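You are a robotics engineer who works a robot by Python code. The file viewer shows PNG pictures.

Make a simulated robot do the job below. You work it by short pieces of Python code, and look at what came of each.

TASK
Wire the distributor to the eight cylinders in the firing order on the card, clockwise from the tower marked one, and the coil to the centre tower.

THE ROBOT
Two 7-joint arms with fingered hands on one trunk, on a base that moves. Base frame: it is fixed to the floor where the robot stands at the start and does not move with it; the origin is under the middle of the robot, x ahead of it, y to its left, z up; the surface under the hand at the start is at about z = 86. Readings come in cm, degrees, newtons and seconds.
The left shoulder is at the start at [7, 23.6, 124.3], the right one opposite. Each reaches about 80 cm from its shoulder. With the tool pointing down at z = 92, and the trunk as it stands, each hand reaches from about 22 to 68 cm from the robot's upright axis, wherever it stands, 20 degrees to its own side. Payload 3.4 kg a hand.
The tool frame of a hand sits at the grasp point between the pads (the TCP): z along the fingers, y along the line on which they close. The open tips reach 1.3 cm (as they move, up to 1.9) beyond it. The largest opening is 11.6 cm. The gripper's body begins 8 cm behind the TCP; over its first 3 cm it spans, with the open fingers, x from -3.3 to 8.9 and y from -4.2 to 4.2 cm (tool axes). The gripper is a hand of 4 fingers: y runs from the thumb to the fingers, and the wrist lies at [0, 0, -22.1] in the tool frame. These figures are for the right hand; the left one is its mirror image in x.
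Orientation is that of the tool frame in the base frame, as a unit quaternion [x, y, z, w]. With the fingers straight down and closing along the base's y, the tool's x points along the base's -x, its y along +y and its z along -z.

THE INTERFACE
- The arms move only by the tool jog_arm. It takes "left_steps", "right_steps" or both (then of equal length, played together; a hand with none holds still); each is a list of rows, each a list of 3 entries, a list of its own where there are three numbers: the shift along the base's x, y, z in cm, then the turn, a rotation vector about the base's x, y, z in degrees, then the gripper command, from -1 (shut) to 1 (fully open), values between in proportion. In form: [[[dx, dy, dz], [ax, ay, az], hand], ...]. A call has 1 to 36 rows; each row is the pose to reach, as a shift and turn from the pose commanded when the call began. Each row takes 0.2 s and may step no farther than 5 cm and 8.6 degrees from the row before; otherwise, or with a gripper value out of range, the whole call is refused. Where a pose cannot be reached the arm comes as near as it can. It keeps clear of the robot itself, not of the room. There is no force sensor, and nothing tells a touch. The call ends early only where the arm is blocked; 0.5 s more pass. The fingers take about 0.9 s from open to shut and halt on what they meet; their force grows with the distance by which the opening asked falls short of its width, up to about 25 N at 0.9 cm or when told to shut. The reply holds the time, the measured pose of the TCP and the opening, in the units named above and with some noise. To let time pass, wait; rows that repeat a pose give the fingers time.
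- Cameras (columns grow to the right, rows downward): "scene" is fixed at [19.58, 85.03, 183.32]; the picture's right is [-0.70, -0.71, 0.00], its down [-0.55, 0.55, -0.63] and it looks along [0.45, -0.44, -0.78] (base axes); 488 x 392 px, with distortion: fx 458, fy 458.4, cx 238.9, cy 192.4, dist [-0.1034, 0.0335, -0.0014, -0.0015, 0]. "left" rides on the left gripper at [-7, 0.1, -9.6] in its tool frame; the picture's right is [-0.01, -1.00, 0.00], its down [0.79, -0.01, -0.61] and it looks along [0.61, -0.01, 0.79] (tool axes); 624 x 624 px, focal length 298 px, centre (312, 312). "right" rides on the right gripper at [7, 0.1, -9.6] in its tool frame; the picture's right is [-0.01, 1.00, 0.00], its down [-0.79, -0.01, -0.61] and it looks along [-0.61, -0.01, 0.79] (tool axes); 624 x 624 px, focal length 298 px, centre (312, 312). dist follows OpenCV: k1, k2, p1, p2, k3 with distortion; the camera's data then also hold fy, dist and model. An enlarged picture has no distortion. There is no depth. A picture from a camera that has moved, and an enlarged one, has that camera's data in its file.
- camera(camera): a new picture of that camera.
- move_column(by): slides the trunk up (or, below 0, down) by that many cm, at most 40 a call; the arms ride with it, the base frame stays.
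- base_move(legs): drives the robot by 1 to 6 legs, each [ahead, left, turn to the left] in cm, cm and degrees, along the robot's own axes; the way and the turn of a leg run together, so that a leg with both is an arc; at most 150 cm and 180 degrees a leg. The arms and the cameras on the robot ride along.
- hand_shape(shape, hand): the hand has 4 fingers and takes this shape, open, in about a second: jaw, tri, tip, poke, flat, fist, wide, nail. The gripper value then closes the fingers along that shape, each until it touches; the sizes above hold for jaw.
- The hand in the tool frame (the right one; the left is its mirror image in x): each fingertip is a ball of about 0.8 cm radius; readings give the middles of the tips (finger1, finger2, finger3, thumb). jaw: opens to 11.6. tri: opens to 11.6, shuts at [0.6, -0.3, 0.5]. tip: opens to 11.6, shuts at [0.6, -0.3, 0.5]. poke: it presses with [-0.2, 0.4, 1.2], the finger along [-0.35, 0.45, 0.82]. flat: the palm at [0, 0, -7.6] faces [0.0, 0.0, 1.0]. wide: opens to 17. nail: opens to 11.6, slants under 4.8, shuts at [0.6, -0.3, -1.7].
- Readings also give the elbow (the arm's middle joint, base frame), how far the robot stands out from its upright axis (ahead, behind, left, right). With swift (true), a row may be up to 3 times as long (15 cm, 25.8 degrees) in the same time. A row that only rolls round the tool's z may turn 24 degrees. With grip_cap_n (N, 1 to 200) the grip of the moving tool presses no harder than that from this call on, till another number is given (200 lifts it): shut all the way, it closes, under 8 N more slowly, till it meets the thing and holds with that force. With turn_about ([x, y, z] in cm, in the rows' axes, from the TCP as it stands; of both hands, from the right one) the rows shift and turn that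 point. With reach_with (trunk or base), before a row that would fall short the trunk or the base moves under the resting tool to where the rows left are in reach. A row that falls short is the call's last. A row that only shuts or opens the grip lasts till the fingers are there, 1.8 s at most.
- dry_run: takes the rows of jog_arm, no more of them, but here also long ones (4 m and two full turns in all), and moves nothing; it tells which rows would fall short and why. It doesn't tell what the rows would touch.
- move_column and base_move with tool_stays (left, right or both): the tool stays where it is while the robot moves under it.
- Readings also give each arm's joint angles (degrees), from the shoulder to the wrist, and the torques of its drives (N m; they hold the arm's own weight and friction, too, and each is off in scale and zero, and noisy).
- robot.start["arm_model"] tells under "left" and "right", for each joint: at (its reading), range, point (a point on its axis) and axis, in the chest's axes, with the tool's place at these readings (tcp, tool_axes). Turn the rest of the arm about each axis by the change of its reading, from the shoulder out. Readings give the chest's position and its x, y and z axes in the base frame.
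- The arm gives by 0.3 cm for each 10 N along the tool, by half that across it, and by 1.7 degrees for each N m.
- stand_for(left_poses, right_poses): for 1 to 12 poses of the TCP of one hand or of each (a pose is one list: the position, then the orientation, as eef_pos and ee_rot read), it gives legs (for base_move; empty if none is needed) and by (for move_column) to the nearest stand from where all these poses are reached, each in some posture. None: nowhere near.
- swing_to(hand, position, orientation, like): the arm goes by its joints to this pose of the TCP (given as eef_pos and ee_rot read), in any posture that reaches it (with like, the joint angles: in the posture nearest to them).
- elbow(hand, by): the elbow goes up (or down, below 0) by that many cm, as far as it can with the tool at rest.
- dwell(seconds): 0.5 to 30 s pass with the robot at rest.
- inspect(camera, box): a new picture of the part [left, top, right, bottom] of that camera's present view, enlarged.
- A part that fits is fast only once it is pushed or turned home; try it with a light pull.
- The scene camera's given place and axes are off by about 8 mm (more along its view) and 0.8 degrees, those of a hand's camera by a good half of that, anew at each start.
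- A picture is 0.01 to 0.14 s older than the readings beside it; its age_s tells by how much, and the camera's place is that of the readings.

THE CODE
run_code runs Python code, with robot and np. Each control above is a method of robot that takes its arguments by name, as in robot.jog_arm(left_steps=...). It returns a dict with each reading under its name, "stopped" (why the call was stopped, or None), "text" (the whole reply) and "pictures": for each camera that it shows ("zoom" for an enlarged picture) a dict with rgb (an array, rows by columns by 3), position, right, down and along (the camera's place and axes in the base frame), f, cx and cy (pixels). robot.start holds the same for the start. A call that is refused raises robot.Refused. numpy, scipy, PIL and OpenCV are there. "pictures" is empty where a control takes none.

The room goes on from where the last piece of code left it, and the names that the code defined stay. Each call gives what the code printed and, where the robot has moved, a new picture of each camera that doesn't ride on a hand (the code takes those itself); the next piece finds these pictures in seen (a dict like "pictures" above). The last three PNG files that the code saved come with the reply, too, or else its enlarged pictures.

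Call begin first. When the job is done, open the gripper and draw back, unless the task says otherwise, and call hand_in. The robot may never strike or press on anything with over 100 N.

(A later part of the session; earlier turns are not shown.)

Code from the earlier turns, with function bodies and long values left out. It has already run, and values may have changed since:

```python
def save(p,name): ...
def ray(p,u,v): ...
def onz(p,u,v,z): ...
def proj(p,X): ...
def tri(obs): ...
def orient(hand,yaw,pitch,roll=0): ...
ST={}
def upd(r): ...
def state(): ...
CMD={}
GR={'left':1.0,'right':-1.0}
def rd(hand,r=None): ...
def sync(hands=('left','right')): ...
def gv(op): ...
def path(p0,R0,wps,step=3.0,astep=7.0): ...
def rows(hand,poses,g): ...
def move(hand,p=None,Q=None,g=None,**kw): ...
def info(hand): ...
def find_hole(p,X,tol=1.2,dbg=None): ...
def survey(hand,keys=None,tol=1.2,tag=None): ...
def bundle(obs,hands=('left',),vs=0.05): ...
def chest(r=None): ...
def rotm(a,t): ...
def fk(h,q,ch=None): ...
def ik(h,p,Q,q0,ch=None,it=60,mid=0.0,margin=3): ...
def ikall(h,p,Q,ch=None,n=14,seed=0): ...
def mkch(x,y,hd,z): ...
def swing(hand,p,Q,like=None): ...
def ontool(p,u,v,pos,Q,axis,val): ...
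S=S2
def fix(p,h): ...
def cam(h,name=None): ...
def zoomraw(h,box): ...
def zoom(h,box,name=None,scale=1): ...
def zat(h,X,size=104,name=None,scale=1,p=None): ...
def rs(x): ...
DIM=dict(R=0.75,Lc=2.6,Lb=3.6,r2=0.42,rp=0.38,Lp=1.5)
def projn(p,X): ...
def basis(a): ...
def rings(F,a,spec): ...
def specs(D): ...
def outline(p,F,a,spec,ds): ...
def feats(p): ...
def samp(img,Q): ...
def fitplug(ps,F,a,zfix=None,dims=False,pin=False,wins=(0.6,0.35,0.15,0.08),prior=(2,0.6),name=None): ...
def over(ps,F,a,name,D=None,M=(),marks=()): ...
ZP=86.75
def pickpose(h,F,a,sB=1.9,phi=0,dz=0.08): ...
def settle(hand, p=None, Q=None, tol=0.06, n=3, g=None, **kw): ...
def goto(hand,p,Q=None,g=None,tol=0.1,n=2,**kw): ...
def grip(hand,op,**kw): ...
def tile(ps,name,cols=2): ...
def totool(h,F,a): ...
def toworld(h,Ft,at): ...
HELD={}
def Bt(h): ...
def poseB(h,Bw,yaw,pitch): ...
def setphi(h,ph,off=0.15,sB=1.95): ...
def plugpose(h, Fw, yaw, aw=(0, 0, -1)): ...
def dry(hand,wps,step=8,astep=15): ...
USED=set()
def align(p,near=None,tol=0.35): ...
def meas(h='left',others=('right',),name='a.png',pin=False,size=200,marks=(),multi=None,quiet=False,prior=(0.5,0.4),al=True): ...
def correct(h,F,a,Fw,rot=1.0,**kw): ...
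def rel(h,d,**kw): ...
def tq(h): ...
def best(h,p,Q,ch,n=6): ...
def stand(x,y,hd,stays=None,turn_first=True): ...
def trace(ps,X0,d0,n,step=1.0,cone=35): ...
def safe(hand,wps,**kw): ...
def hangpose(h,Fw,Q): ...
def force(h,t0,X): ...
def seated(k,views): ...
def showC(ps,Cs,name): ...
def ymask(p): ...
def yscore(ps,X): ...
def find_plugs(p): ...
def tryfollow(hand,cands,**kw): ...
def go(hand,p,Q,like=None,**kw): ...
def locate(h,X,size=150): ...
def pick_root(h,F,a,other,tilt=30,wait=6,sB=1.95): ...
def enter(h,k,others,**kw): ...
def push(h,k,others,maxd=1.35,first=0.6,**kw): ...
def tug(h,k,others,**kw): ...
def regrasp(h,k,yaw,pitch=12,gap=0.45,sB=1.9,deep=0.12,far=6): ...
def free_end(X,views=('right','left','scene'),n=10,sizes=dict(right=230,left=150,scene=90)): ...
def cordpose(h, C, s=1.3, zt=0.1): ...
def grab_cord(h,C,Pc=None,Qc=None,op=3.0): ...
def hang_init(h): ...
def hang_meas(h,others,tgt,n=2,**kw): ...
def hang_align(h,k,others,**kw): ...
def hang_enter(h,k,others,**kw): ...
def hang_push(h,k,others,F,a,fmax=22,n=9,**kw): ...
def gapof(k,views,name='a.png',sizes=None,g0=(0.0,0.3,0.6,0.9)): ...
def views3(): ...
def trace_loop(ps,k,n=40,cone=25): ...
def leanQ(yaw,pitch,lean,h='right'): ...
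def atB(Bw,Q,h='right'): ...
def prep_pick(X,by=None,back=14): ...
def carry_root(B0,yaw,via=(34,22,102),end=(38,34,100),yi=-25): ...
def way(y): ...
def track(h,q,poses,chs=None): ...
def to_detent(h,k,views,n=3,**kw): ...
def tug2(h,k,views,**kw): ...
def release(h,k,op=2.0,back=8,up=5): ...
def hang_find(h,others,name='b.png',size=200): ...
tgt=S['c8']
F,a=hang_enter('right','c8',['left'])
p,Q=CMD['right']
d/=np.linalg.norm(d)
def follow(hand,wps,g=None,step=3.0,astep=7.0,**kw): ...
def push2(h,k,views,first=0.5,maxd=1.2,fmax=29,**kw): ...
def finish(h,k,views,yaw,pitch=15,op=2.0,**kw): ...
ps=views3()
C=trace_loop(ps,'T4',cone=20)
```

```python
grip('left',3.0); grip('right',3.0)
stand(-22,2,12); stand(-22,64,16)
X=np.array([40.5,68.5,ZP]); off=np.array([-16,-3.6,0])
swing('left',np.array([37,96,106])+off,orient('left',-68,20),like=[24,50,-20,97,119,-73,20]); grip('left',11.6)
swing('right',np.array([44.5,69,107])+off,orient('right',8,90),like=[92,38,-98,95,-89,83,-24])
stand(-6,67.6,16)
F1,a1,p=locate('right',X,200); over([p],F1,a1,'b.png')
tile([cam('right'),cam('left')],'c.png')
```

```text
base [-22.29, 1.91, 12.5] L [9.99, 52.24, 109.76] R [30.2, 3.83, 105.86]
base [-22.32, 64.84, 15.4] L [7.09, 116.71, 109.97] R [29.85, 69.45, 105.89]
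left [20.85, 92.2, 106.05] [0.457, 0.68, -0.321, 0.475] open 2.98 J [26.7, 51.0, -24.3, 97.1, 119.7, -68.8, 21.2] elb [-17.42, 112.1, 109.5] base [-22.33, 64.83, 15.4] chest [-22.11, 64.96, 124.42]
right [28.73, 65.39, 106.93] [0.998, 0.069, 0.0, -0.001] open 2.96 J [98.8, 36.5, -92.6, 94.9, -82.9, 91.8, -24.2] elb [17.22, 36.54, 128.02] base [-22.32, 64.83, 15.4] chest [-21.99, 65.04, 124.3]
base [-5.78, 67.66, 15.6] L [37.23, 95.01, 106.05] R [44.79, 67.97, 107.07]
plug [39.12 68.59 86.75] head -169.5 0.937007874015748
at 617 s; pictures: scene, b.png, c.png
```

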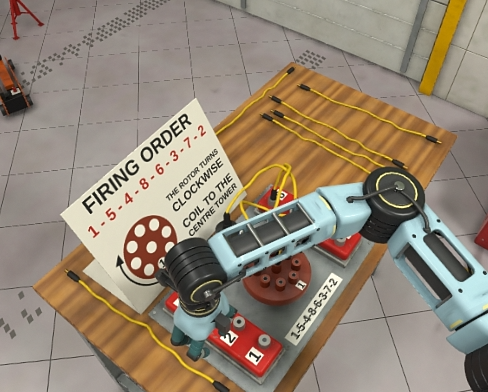

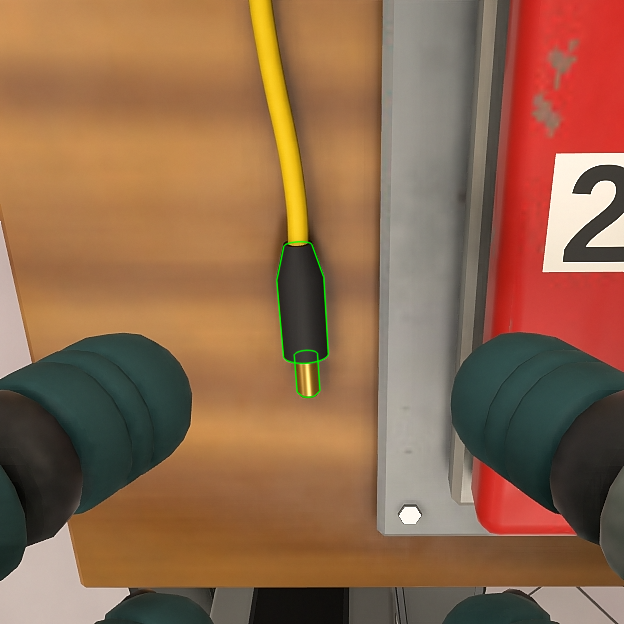

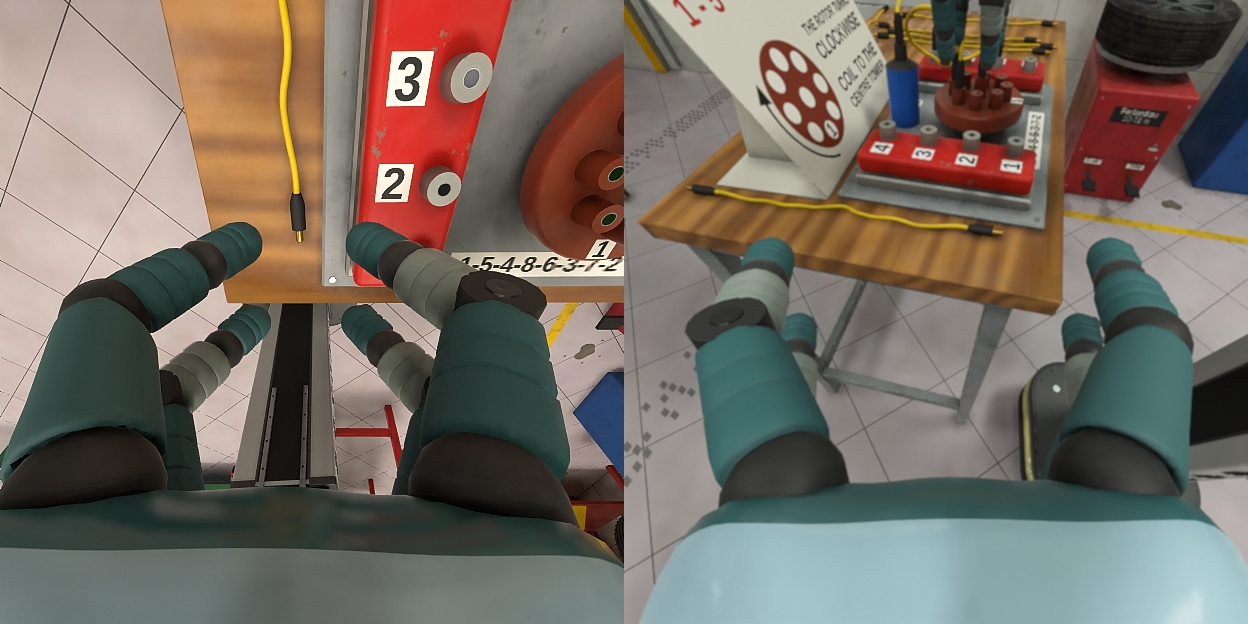

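```python
import inspect as _ins, time
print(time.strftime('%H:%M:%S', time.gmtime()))
fn=[k for k,v in globals().items() if callable(v) and getattr(v,'__module__',None)==orient.__module__ and not k.startswith('_')]
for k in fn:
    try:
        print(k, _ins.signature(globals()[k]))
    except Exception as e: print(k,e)
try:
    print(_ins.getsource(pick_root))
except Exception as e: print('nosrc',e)
info()
print(F1,a1)
```

```text
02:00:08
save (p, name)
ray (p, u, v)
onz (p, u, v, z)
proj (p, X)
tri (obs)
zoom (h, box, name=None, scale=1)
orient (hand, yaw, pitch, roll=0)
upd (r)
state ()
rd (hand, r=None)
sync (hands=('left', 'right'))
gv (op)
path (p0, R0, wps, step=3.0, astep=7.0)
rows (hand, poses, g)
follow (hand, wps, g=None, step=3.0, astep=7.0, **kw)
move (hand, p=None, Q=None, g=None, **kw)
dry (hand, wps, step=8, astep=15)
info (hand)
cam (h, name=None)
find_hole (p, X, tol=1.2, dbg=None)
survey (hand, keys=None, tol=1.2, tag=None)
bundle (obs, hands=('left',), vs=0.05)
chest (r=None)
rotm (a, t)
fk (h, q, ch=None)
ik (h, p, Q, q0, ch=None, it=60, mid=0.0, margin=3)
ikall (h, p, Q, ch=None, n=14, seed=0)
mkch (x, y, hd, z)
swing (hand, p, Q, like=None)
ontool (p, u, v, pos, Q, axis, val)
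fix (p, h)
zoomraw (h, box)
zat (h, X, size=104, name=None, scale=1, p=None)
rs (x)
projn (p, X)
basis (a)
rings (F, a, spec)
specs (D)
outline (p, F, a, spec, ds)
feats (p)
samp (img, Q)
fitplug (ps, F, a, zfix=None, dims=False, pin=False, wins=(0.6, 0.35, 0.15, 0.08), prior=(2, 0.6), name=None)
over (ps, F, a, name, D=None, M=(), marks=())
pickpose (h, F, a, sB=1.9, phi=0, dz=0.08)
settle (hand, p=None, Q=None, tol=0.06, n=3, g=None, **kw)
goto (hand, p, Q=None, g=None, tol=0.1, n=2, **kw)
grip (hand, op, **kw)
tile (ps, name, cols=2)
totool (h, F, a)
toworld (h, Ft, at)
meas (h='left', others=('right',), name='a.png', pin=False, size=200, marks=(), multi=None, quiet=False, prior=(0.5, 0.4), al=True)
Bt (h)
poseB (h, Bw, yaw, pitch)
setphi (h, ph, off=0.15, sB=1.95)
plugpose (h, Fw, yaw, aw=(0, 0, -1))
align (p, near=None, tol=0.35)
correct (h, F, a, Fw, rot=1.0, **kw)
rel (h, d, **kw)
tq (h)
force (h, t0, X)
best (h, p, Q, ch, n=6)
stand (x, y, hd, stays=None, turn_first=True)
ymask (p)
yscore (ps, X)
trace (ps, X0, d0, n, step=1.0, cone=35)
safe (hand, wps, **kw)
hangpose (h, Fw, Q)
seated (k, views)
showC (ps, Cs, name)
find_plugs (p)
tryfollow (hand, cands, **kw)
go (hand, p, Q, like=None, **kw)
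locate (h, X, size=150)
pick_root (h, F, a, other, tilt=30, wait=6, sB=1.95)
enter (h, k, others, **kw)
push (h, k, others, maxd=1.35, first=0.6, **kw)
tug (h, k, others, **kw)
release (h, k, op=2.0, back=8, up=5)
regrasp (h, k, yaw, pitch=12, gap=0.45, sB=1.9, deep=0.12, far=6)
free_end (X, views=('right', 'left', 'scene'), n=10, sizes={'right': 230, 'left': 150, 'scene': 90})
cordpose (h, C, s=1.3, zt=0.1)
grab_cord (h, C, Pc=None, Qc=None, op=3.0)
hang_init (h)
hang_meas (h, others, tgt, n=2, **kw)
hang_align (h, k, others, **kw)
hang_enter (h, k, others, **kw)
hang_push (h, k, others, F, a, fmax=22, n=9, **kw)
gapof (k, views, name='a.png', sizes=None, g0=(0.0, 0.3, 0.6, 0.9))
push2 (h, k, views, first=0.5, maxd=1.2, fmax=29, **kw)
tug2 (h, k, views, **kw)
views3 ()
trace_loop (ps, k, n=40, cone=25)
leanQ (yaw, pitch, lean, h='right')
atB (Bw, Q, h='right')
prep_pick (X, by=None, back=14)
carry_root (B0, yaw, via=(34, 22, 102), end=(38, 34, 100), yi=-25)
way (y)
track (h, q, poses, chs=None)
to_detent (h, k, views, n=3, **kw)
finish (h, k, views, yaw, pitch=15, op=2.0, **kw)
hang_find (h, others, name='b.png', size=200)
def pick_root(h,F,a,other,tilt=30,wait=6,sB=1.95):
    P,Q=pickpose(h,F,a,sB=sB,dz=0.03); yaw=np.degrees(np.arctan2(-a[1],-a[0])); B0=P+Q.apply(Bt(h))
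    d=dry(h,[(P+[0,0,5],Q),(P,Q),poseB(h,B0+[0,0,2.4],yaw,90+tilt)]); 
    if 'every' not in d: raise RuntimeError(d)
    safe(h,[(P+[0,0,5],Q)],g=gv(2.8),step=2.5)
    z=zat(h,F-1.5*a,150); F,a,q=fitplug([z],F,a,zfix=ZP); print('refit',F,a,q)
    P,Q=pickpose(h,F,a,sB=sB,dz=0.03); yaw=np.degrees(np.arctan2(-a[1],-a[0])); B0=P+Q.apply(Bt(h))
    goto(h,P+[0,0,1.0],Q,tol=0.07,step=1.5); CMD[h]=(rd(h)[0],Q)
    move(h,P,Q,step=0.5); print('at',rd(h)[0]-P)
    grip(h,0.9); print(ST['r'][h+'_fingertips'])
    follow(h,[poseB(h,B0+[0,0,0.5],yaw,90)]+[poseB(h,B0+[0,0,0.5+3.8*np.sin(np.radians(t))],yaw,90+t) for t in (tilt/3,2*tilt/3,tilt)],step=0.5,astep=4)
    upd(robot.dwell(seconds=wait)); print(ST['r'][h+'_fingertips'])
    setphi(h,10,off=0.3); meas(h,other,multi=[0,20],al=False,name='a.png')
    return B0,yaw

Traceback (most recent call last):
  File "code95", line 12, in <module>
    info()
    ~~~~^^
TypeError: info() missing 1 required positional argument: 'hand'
at 617 s; pictures: none, as the robot has not moved
```

```python
info('left');info('right')
print(F1,a1,HELD,DIM)
```

```text
left [37.23, 95.01, 106.05] [0.457, 0.68, -0.321, 0.475] open 11.56 J [27.3, 51.5, -25.1, 97.1, 120.4, -68.4, 20.9] elb [-0.96, 114.74, 109.62] base [-5.78, 67.66, 15.6] chest [-5.78, 67.59, 124.42]
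right [44.79, 67.97, 107.07] [0.998, 0.069, 0.001, 0.0] open 2.96 J [98.9, 36.5, -92.7, 94.9, -82.9, 91.8, -24.0] elb [33.41, 39.35, 127.9] base [-5.78, 67.66, 15.6] chest [-5.78, 67.59, 124.42]
[39.12 68.59 86.75] [-0.98 -0.18  0.  ] {'left': (array([3.81, 0.03, 0.75]), array([ 0.97, -0.  ,  0.26])), 'right': (array([-3.87,  0.12,  0.46]), array([-0.98,  0.01,  0.2 ]))} {'R': 0.75, 'Lc': 2.5, 'Lb': 3.52, 'r2': 0.44, 'rp': 0.39, 'Lp': 1.4}
at 617 s; pictures: none, as the robot has not moved
```

```python
pr=cam('right'); pl=cam('left'); psc=zat('scene',[58,45,95],300)
tile([pr,pl,psc,cam('scene')],'a.png')
```

```text
at 617 s; pictures: a.png
```

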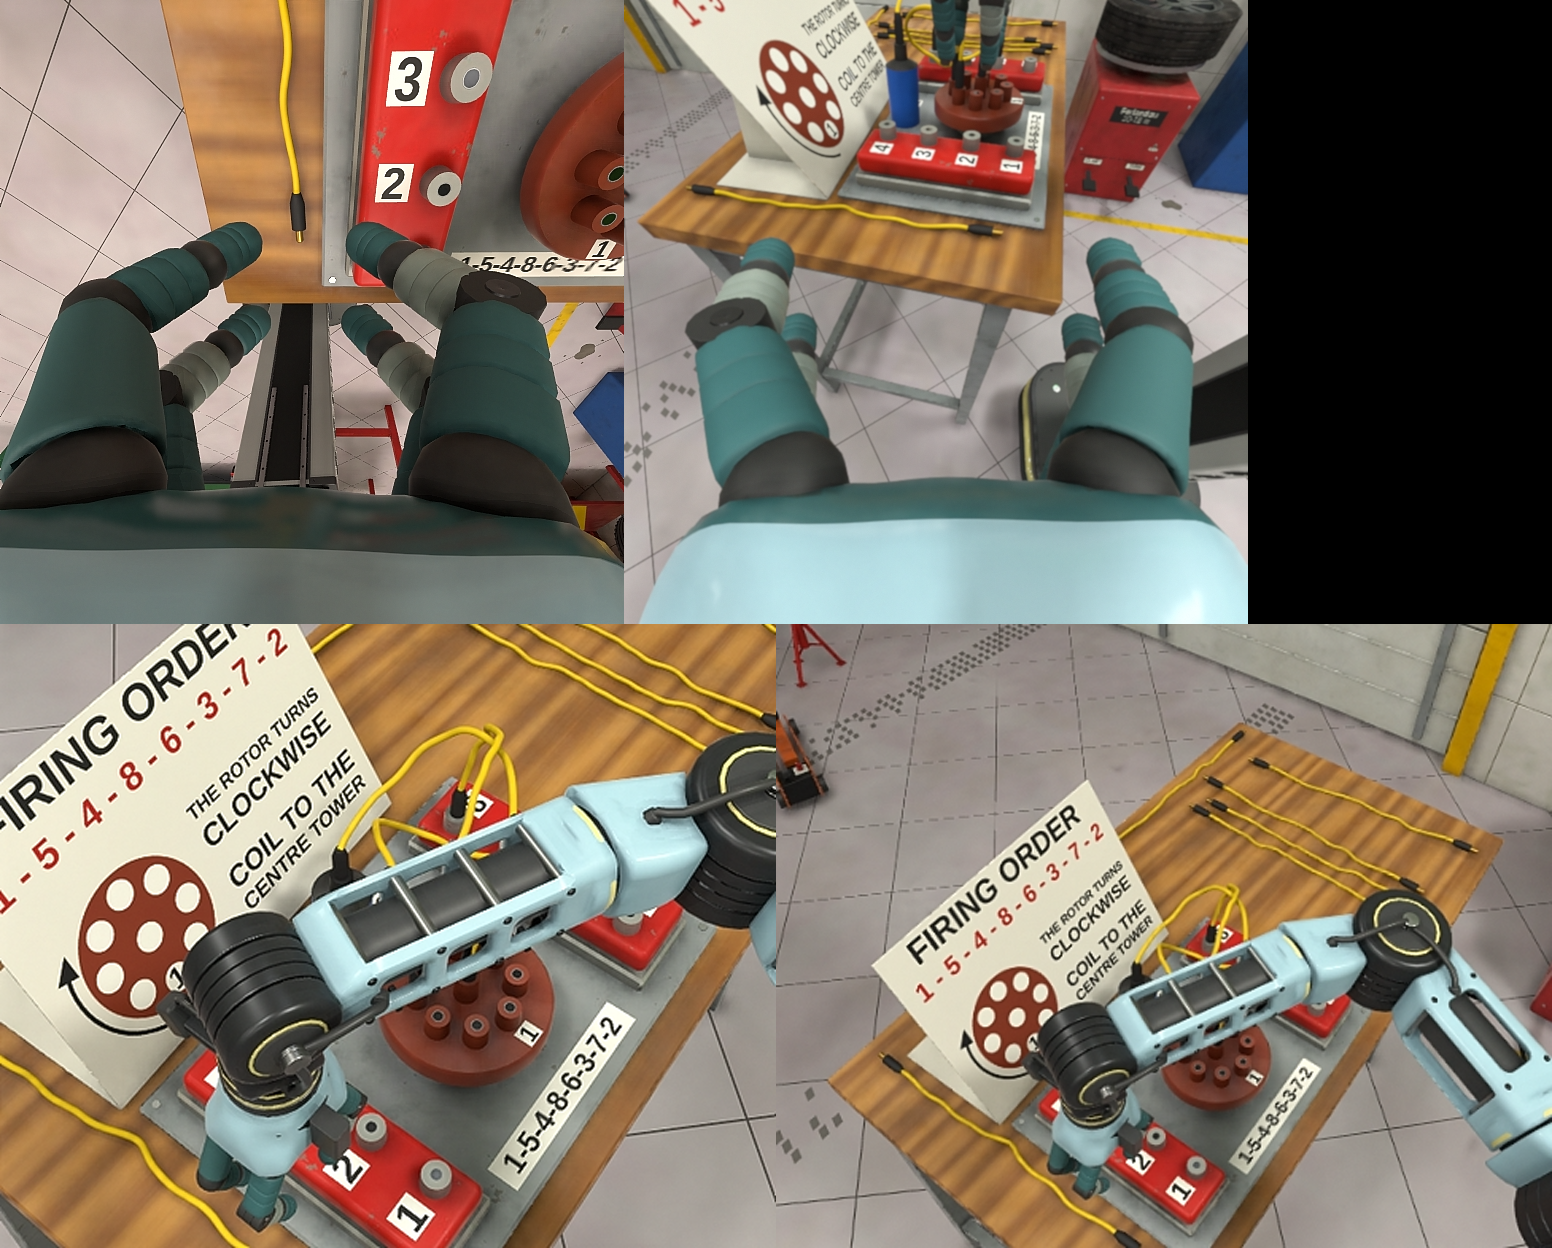

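```python
h='right'
P,Q=pickpose(h,F1,a1,sB=1.95,dz=0.03); yaw=np.degrees(np.arctan2(-a1[1],-a1[0])); B0=P+Q.apply(Bt(h))
print(dry(h,[(P+[0,0,5],Q),(P,Q),poseB(h,B0+[0,0,2.4],yaw,120)]))
safe(h,[(P+[0,0,9],Q),(P+[0,0,5],Q)],g=gv(2.0),step=2.5)
z=zat(h,F1-1.5*a1,200); F1,a1,q=fitplug([z],F1,a1,zfix=ZP); print('refit',F1,a1,q)
n=np.array([-a1[1],a1[0],0]); print(n)
over([z,zat('left',F1,160)],F1,a1,'a.png',marks=[F1-1.9*a1+n*2.6+[0,0,0.05],F1-1.9*a1+n*2.0,F1-5.7*a1+n*2.6+[0,0,0.05]])
info(h); print(ST['r']['right_fingertips'])
```

```text
every row is in reach
refit [39.07 68.62 86.75] [-0.98 -0.18  0.  ] [('b', 112, 122)]
[ 0.18 -0.98  0.  ]
right [43.06, 69.15, 92.23] [0.996, 0.092, 0.0, 0.002] open 1.9 J [84.7, 33.3, -100.5, 94.7, -95.8, 77.1, -22.4] elb [33.78, 40.86, 121.7] base [-5.78, 67.66, 15.6] chest [-5.73, 67.76, 124.29]
[[1.87, 1.8, 0.53], [-1.96, 1.67, 0.43], [-1.92, -1.79, 0.37], [1.81, -1.75, 0.51]]
at 619 s; pictures: scene, a.png
```

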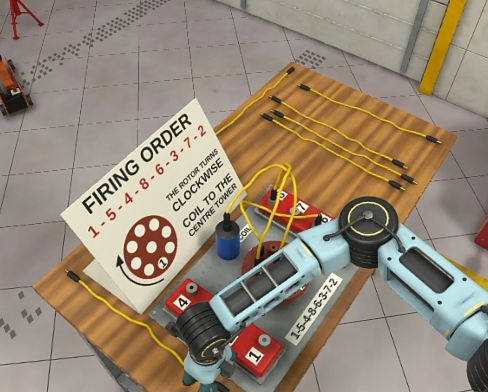

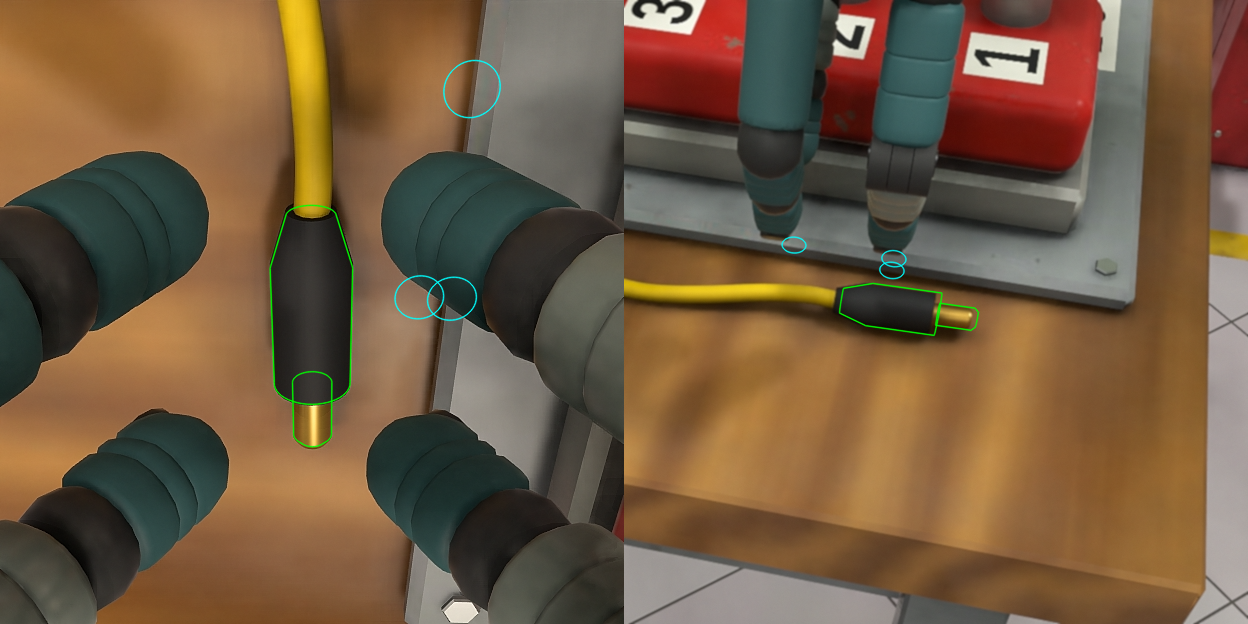

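```python
h='right'
P,Q=pickpose(h,F1,a1,sB=1.95,dz=0.03); P=P-n*0.3; yaw=np.degrees(np.arctan2(-a1[1],-a1[0])); B0=P+Q.apply(Bt(h))
goto(h,P+[0,0,1.3],Q,tol=0.07,step=1.5); CMD[h]=(rd(h)[0],Q)
t0=tq(h)
move(h,P,Q,step=0.4); print('at',rd(h)[0]-P,force(h,t0,P),ST['r'][h+'_fingertips'])
z0=zat(h,F1-1.5*a1,200); z1=zat('left',F1,120)
grip(h,0.9); print(ST['r'][h+'_fingertips'])
z2=zat(h,F1-1.5*a1,200); z3=zat('left',F1,120)
tile([z0,z1,z2,z3],'b.png')
```

```text
at [-0.08  0.01  0.16] [ 0.81  1.22 -4.15] [[1.87, 1.8, 0.53], [-1.86, 1.8, 0.51], [-1.92, -1.79, 0.37], [1.81, -1.75, 0.51]]
[[1.84, 1.22, 0.44], [-1.94, 1.41, 0.42], [-1.91, -1.47, 0.36], [1.83, -1.32, 0.45]]
at 624 s; pictures: scene, b.png
```

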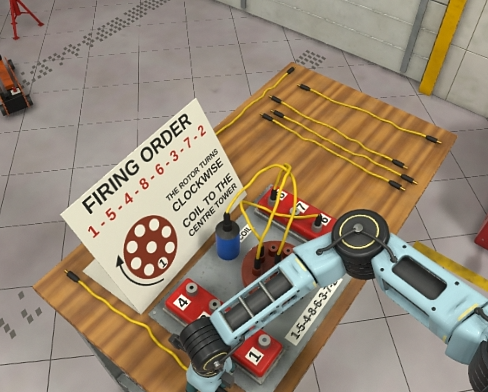

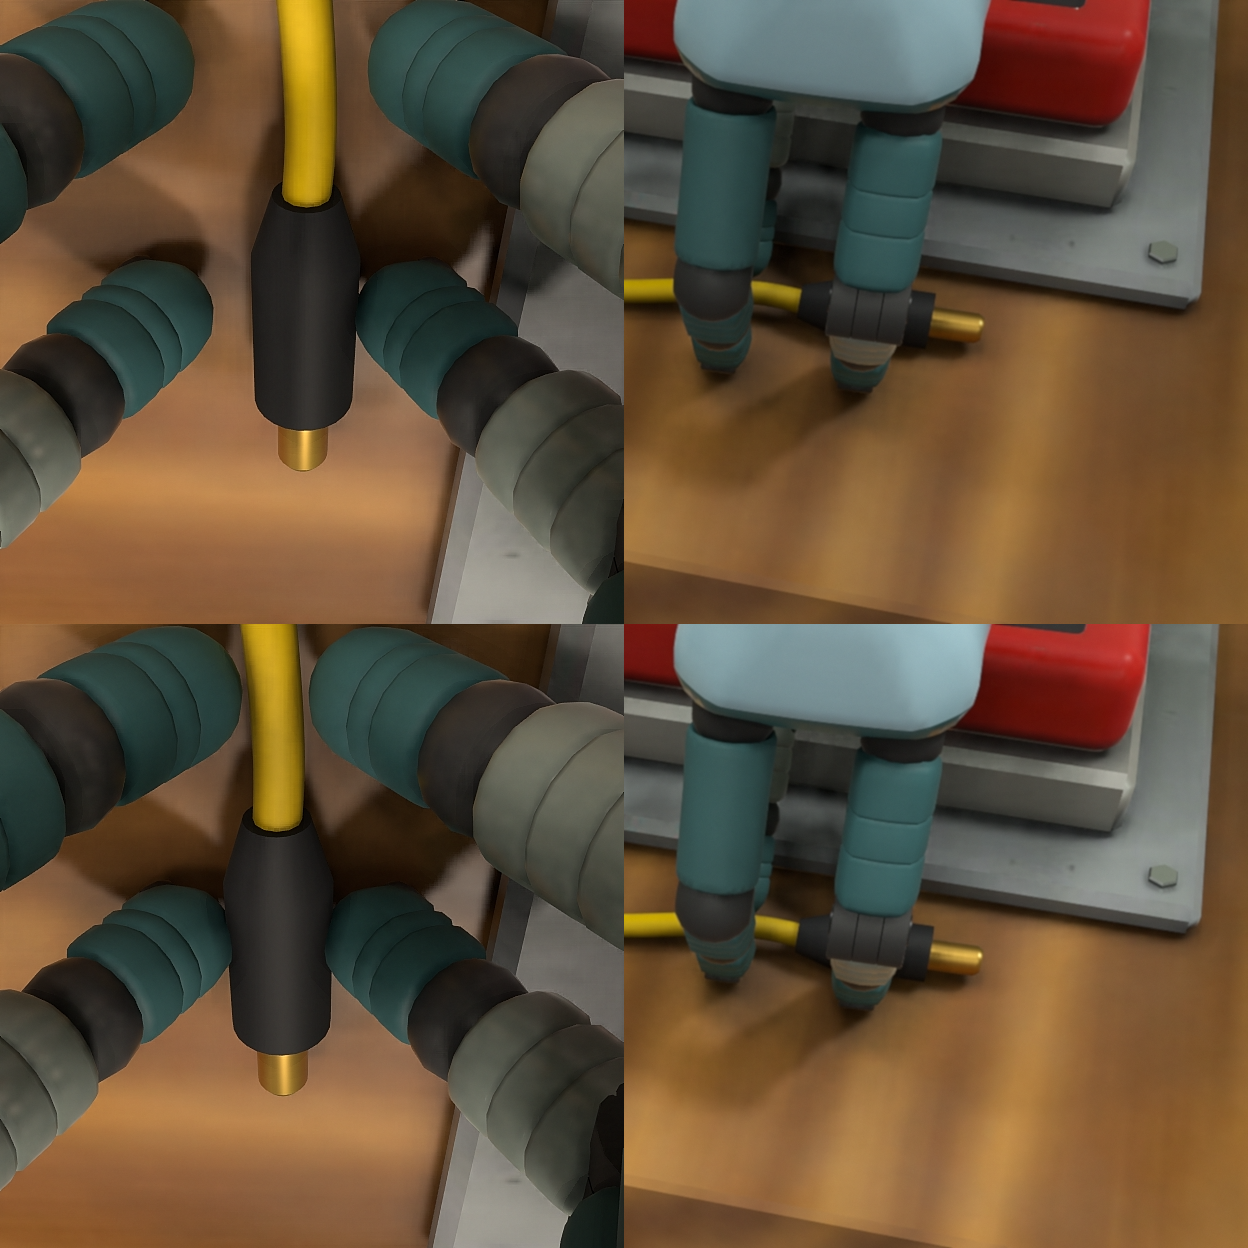

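```python
h='right'; tilt=30
safe(h,[poseB(h,B0+[0,0,0.5],yaw,90)]+[poseB(h,B0+[0,0,0.5+3.8*np.sin(np.radians(t))],yaw,90+t) for t in (tilt/3,2*tilt/3,tilt)],step=0.5,astep=4)
upd(robot.dwell(seconds=6)); print(ST['r'][h+'_fingertips'])
setphi(h,10,off=0.3); meas(h,['left'],multi=[0,20],al=False,name='a.png'); info(h)
```

```text
[[1.97, 1.32, 0.51], [-1.89, 1.22, 0.42], [-1.9, -1.19, 0.28], [1.89, -1.28, 0.38]]
F [39.62 68.6  89.31] a [-0.85 -0.43  0.3 ] tool [-3.2   0.48  1.14] phi 12.1 side 15.5 [('b', 18, 114), ('b', 22, 122)] [None, None]
right [42.82, 69.67, 88.69] [0.962, 0.087, -0.259, 0.023] open 1.04 J [74.9, 12.7, -96.2, 47.4, -75.1, 96.1, -50.6] elb [33.22, 50.61, 116.91] base [-5.78, 67.66, 15.6] chest [-5.71, 67.79, 124.29]
at 632 s; pictures: scene, a.png
```

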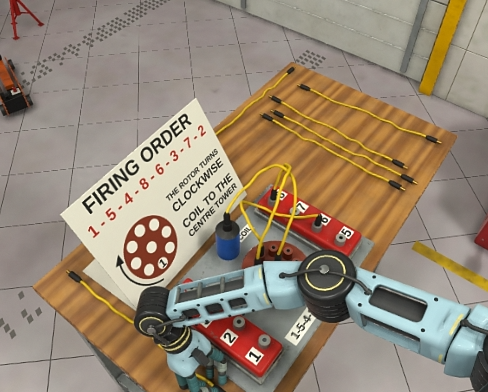

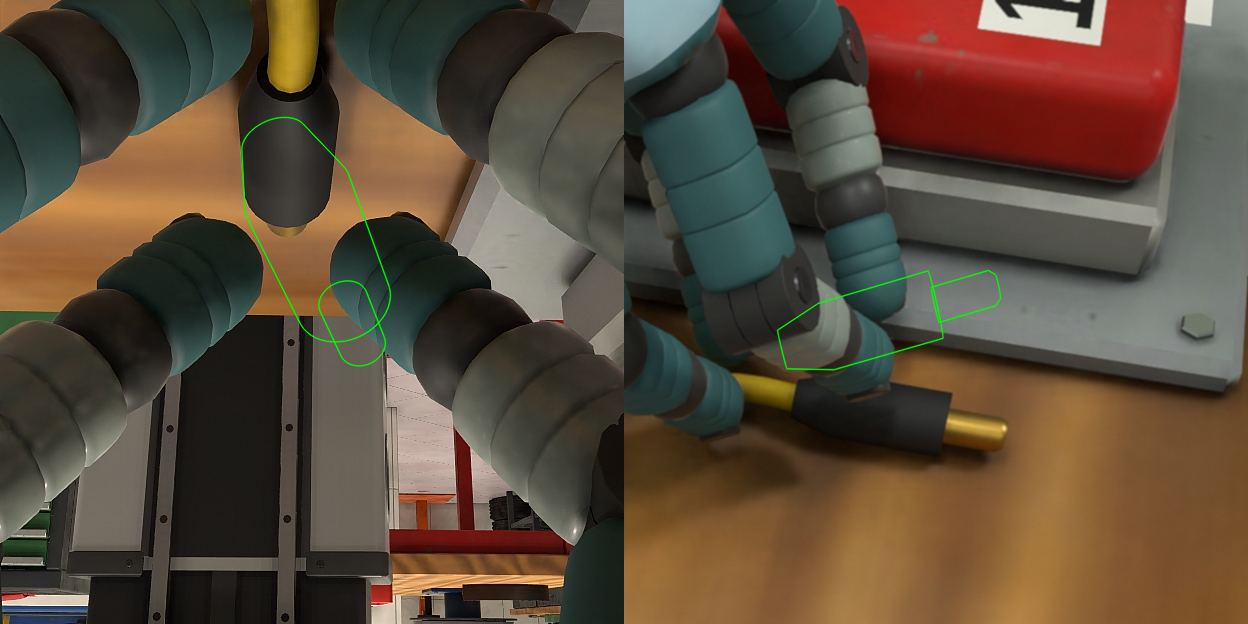

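```python
grip(h,2.0)
safe(h,[poseB(h,B0+[0,0,5],yaw,110),poseB(h,B0+[0,0,5],yaw,90)],step=1.5,astep=5)
z=zat(h,F1-1.5*a1,200); F1,a1,q=fitplug([z],F1-0.3*n,a1,zfix=ZP); print('refit',F1,a1,q)
zl=zat('left',F1,120); print(fitplug([z,zl],F1,a1))
n=np.array([-a1[1],a1[0],0])
over([z,zl],F1,a1,'a.png',marks=[F1-1.9*a1+n*2.9+[0,0,0.05]])
```

```text
refit [38.46 69.3  86.75] [-0.99 -0.14  0.  ] [('b', 112, 122)]
(array([38.73, 69.33, 86.68]), array([-0.99, -0.14, -0.  ]), [('b', 89, 122), ('b', 120, 121)])
at 635 s; pictures: scene, a.png
```

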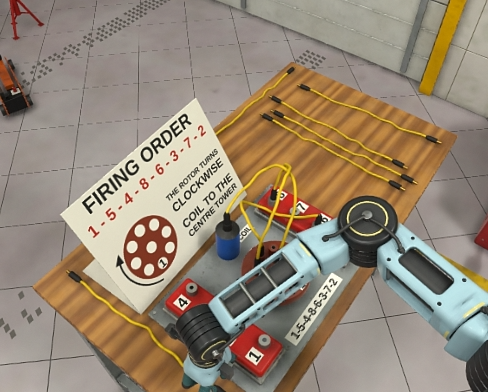

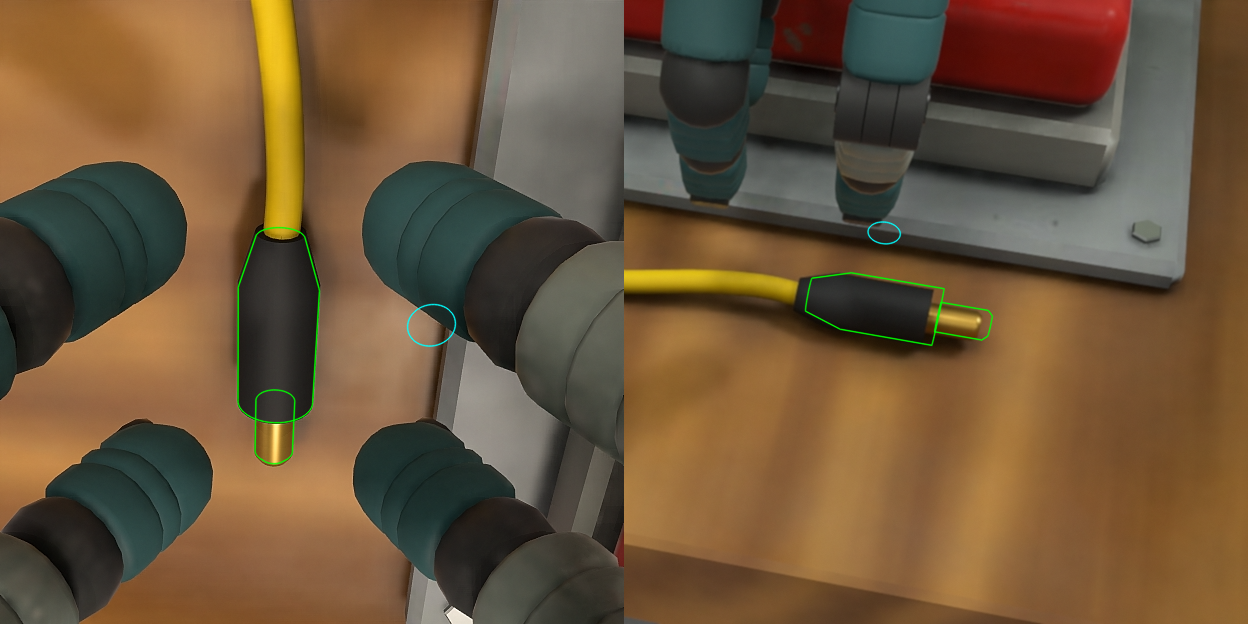

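```python
F1=F1+np.array([0.1,0,0])
P,Q=pickpose(h,F1,a1,sB=1.9,dz=0.0); yaw=np.degrees(np.arctan2(-a1[1],-a1[0])); B0=P+Q.apply(Bt(h))
grip(h,2.3)
goto(h,P+[0,0,1.0],Q,tol=0.07,step=1.5); CMD[h]=(rd(h)[0],Q); t0=tq(h)
move(h,P,Q,step=0.4); print('at',rd(h)[0]-P,force(h,t0,P))
rel(h,[0,0,-0.15]); print('at',rd(h)[0]-P,force(h,t0,P),ST['r'][h+'_fingertips'])
grip(h,0.9); print(ST['r'][h+'_fingertips'],rd(h)[0]-P)
follow(h,[poseB(h,B0+[0,0,0.5],yaw,90)]+[poseB(h,B0+[0,0,0.5+3.8*np.sin(np.radians(t))],yaw,90+t) for t in (10,20,30)],step=0.5,astep=4)
print(ST['r'][h+'_fingertips'])
setphi(h,10,off=0.3); meas(h,['left'],multi=[0,20],al=False,name='a.png'); info(h)
```

```text
at [0.07 0.02 0.23] [-0.39  0.85 -4.28]
at [ 0.07 -0.02  0.2 ] [-1.09  1.24 -7.09] [[1.98, 1.92, 0.48], [-1.88, 2.0, 0.47], [-2.0, -1.94, 0.38], [1.9, -1.96, 0.43]]
[[1.89, 0.84, 0.25], [-1.9, 1.27, 0.27], [-1.86, -1.16, 0.27], [1.9, -0.94, 0.3]] [-0.16 -0.06 -0.08]
[[1.94, 0.95, 0.32], [-1.92, 1.31, 0.42], [-1.89, -1.21, 0.42], [1.9, -0.94, 0.3]]
F [38.93 69.64 90.04] a [-0.85 -0.14  0.52] tool [-3.74 -0.18  0.65] phi -0.9 side 0.9 [('b', 57, 118), ('b', 39, 119)] [None, None]
right [42.48, 69.95, 88.73] [0.963, 0.067, -0.259, 0.018] open 1.14 J [75.8, 14.3, -97.2, 50.4, -73.2, 94.7, -47.2] elb [33.61, 49.64, 117.16] base [-5.78, 67.66, 15.6] chest [-5.8, 67.66, 124.18]
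at 643 s; pictures: scene, a.png
```

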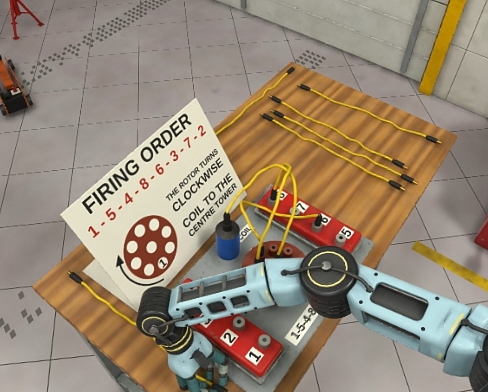

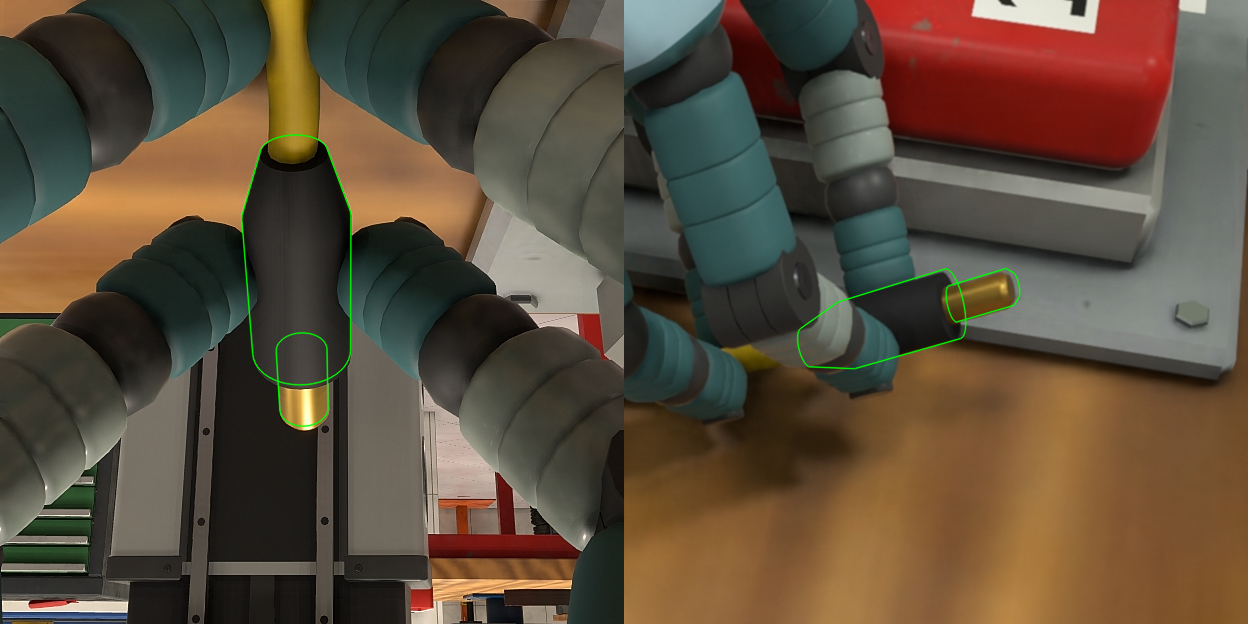

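```python
upd(robot.dwell(seconds=6)); print(ST['r'][h+'_fingertips'])
meas(h,['left'],multi=[0,10],al=False,name='a.png',size=260); info(h)
```

```text
[[1.91, 1.12, 0.44], [-1.99, 1.44, 0.53], [-1.95, -1.27, 0.44], [1.9, -1.08, 0.5]]
F [38.8  69.66 89.82] a [-0.86 -0.12  0.5 ] tool [-3.74 -0.2   0.89] phi -0.1 side -0.1 [('b', 64, 119), ('b', 37, 118)] [None, None]
right [42.47, 69.96, 88.72] [0.964, 0.066, -0.259, 0.018] open 0.7 J [75.8, 14.2, -97.3, 50.4, -73.2, 94.7, -47.1] elb [33.61, 49.64, 117.16] base [-5.78, 67.66, 15.6] chest [-5.81, 67.66, 124.18]
at 649 s; pictures: scene, a.png
```

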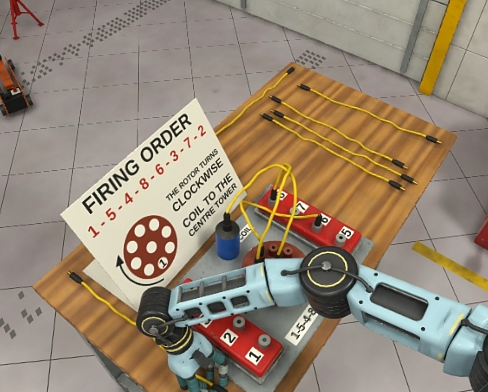

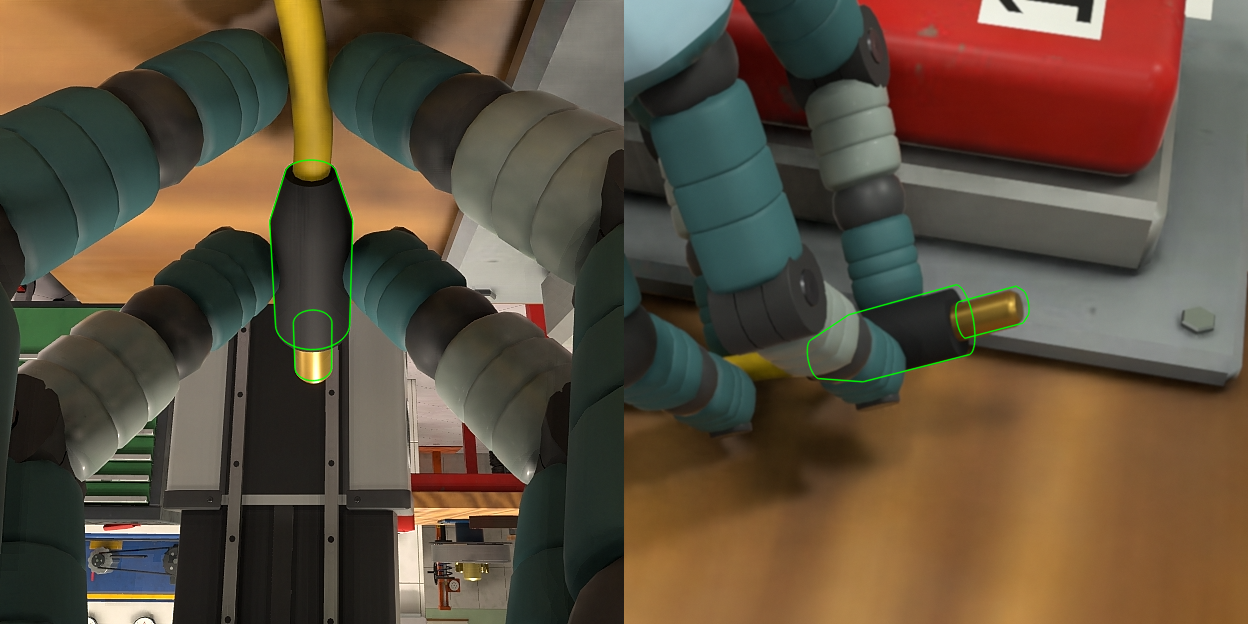

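```python
follow(h,[poseB(h,B0+[0,0,0.5+3.8*np.sin(np.radians(t))],yaw,90+t) for t in (20,10)]+[poseB(h,B0+[0,0,0.6],yaw,90)],step=0.7,astep=5)
grip(h,2.3); rel(h,[0,0,4.5],step=1.5)
z=zat(h,F1-1.5*a1,200); zl=zat('left',F1,120); F1,a1,q=fitplug([z,zl],F1,a1,zfix=ZP); print('refit',F1,a1,q)
P,Q=pickpose(h,F1,a1,sB=1.85,dz=0.0); yaw=np.degrees(np.arctan2(-a1[1],-a1[0])); B0=P+Q.apply(Bt(h))
goto(h,P+[0,0,1.0],Q,tol=0.07,step=1.5); CMD[h]=(rd(h)[0],Q); t0=tq(h)
move(h,P+[0,0,0.05],Q,step=0.4); print('at',rd(h)[0]-P,force(h,t0,P),ST['r'][h+'_fingertips'])
grip(h,0.9,grip_cap_n=5); print(ST['r'][h+'_fingertips'],rd(h)[0]-P)
upd(robot.dwell(seconds=0.5)); print(ST['r'][h+'_fingertips'],rd(h)[0]-P)
follow(h,[poseB(h,B0+[0,0,0.5],yaw,90)]+[poseB(h,B0+[0,0,0.5+3.8*np.sin(np.radians(t))],yaw,90+t) for t in (10,20,30)],step=0.5,astep=4)
print(ST['r'][h+'_fingertips'])
setphi(h,10,off=0.3); meas(h,['left'],multi=[0,20],al=False,name='a.png',size=260); info(h)
```

```text
refit [38.77 69.58 86.8 ] [-0.99 -0.14 -0.  ] [('b', 111, 123), ('b', 120, 121)]
at [-0.01  0.06 -0.01] [ 0.42  0.52 -3.71] [[1.89, 1.91, 0.49], [-1.92, 2.07, 0.48], [-1.89, -1.99, 0.39], [1.95, -1.88, 0.46]]
[[1.89, 1.05, 0.36], [-1.84, 1.33, 0.41], [-1.89, -1.39, 0.38], [1.91, -1.04, 0.33]] [-0.01  0.03 -0.06]
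[[1.89, 1.09, 0.35], [-1.84, 1.33, 0.41], [-1.82, -1.28, 0.39], [1.9, -0.93, 0.41]] [-0.02  0.05 -0.06]
[[1.9, 1.31, 0.51], [-1.9, 1.17, 0.42], [-1.82, -1.28, 0.39], [1.87, -1.28, 0.38]]
F [37.94 68.75 88.46] a [-0.87 -0.44  0.23] tool [-3.98  0.77  2.49] phi 15.9 side 18.3 [('b', 19, 113), ('b', 24, 122)] [None, None]
right [42.48, 70.17, 88.63] [0.964, 0.067, -0.258, 0.019] open 1.07 J [75.3, 13.3, -97.1, 49.0, -73.6, 94.5, -47.5] elb [33.39, 50.29, 117.13] base [-5.79, 67.66, 15.6] chest [-5.73, 67.7, 124.41]
at 660 s; pictures: scene, a.png
```

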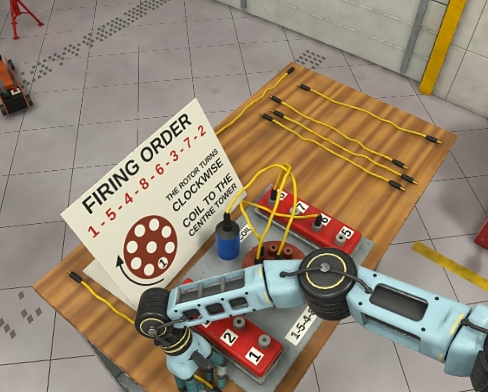

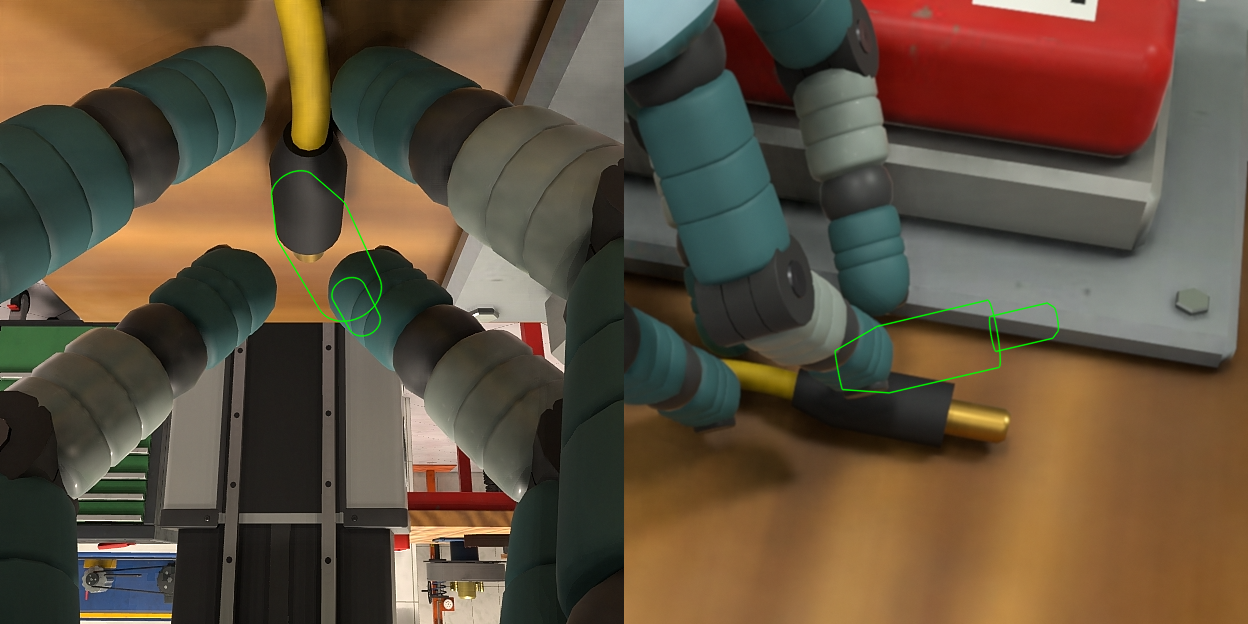

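```python
grip(h,2.3,grip_cap_n=200)
safe(h,[poseB(h,B0+[0,0,5],yaw,110),poseB(h,B0+[0,0,5],yaw,90)],step=1.5,astep=5)
z=zat(h,F1-1.5*a1,200); zl=zat('left',F1,120); F1,a1,q=fitplug([z,zl],F1,a1,zfix=ZP); print('refit',F1,a1,q)
pr=cam(h); pl=cam('left'); tile([pr,pl],'a.png')
# table edge from the right camera
im=pr['rgb'].astype(int)
for u in (280,300,320,340):
    col=im[:,u]; wood=(col[:,0]>col[:,2]+40)
    v=[i for i in range(300,480) if wood[i-3:i].all() and not wood[i:i+4].any()]
    print(u,v,[onz(pr,u,vv,86) for vv in v])
```

```text
refit [38.42 69.76 86.72] [-0.99 -0.11  0.02] [('b', 88, 123), ('b', 119, 120)]
280 [387] [array([28.28, 70.84, 86.  ])]
300 [387] [array([28.53, 69.18, 86.  ])]
320 [387] [array([28.79, 67.51, 86.  ])]
340 [308, 387] [array([37.12, 67.43, 86.  ]), array([29.04, 65.85, 86.  ])]
at 663 s; pictures: scene, a.png
```

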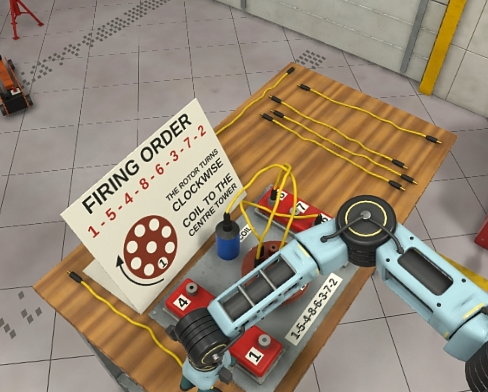

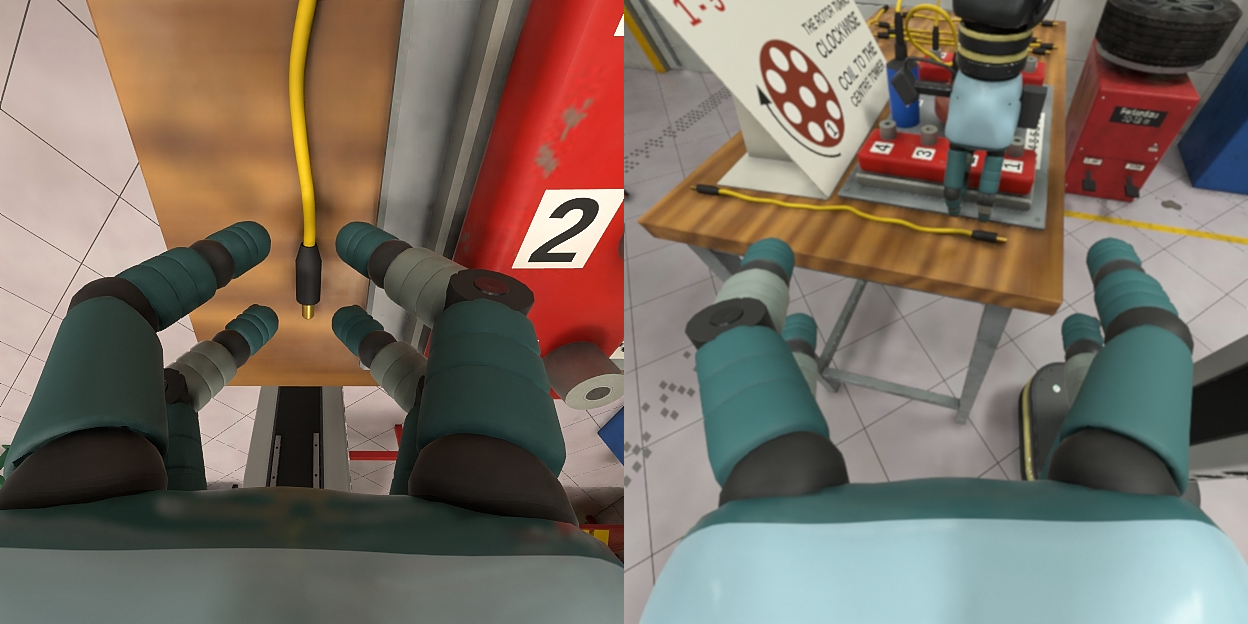

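```python
P,Q=pickpose(h,F1,np.array([a1[0],a1[1],0]),sB=1.85,dz=0.0); yaw=np.degrees(np.arctan2(-a1[1],-a1[0])); B0=P+Q.apply(Bt(h))
goto(h,P+[0,0,1.0],Q,tol=0.07,step=1.5); CMD[h]=(rd(h)[0],Q); t0=tq(h)
move(h,P-[0,0,0.05],Q,step=0.4); print('at',rd(h)[0]-P,force(h,t0,P),ST['r'][h+'_fingertips'])
grip(h,0); print(ST['r'][h+'_fingertips'],rd(h)[0]-P)
u=np.array([-0.989,-0.146,0])
safe(h,[(P+[0,0,0.5],Q),(P+[0,0,0.5]+u*9,Q)],step=1.5); print(ST['r'][h+'_fingertips'])
b=ST['r']['robot x, y, heading']; stand(b[0]+u[0]*8.5,b[1]+u[1]*8.5,b[2]); print(ST['r'][h+'_fingertips'])
setphi(h,0,off=0.3); meas(h,['left'],multi=[10],al=False,name='a.png',size=260); info(h)
```

```text
at [-0.    0.01  0.13] [ 0.33  0.42 -6.4 ] [[1.89, 1.91, 0.58], [-1.88, 1.94, 0.42], [-1.98, -2.0, 0.43], [1.86, -2.0, 0.44]]
[[1.87, 1.25, 0.36], [-1.84, 1.37, 0.5], [-1.86, -1.46, 0.54], [1.91, -1.24, 0.38]] [0.02 0.04 0.14]
[[1.95, 1.01, 0.68], [-1.86, 1.31, 0.3], [-1.93, -1.25, 0.41], [1.89, -0.91, 0.65]]
base [-14.41, 66.58, 15.5] L [28.83, 93.74, 106.0] R [24.92, 67.62, 87.77]
[[1.95, 1.01, 0.68], [-1.93, 0.63, 0.24], [-1.87, -0.49, 0.17], [1.89, -0.91, 0.65]]
F [20.99 66.4  87.31] a [-0.92 -0.34  0.18] tool [-4.05  0.76  0.45] phi -10.8 side 13.8 [('b', 9, 122), ('b', 31, 126)] [None, None]
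right [24.92, 67.62, 87.77] [0.998, 0.057, 0.002, 0.003] open 0.04 J [83.0, 34.9, -108.4, 112.7, -104.9, 72.1, 0.1] elb [24.98, 38.98, 120.38] base [-14.41, 66.58, 15.5] chest [-14.06, 66.36, 123.94]
at 671 s; pictures: scene, a.png
```

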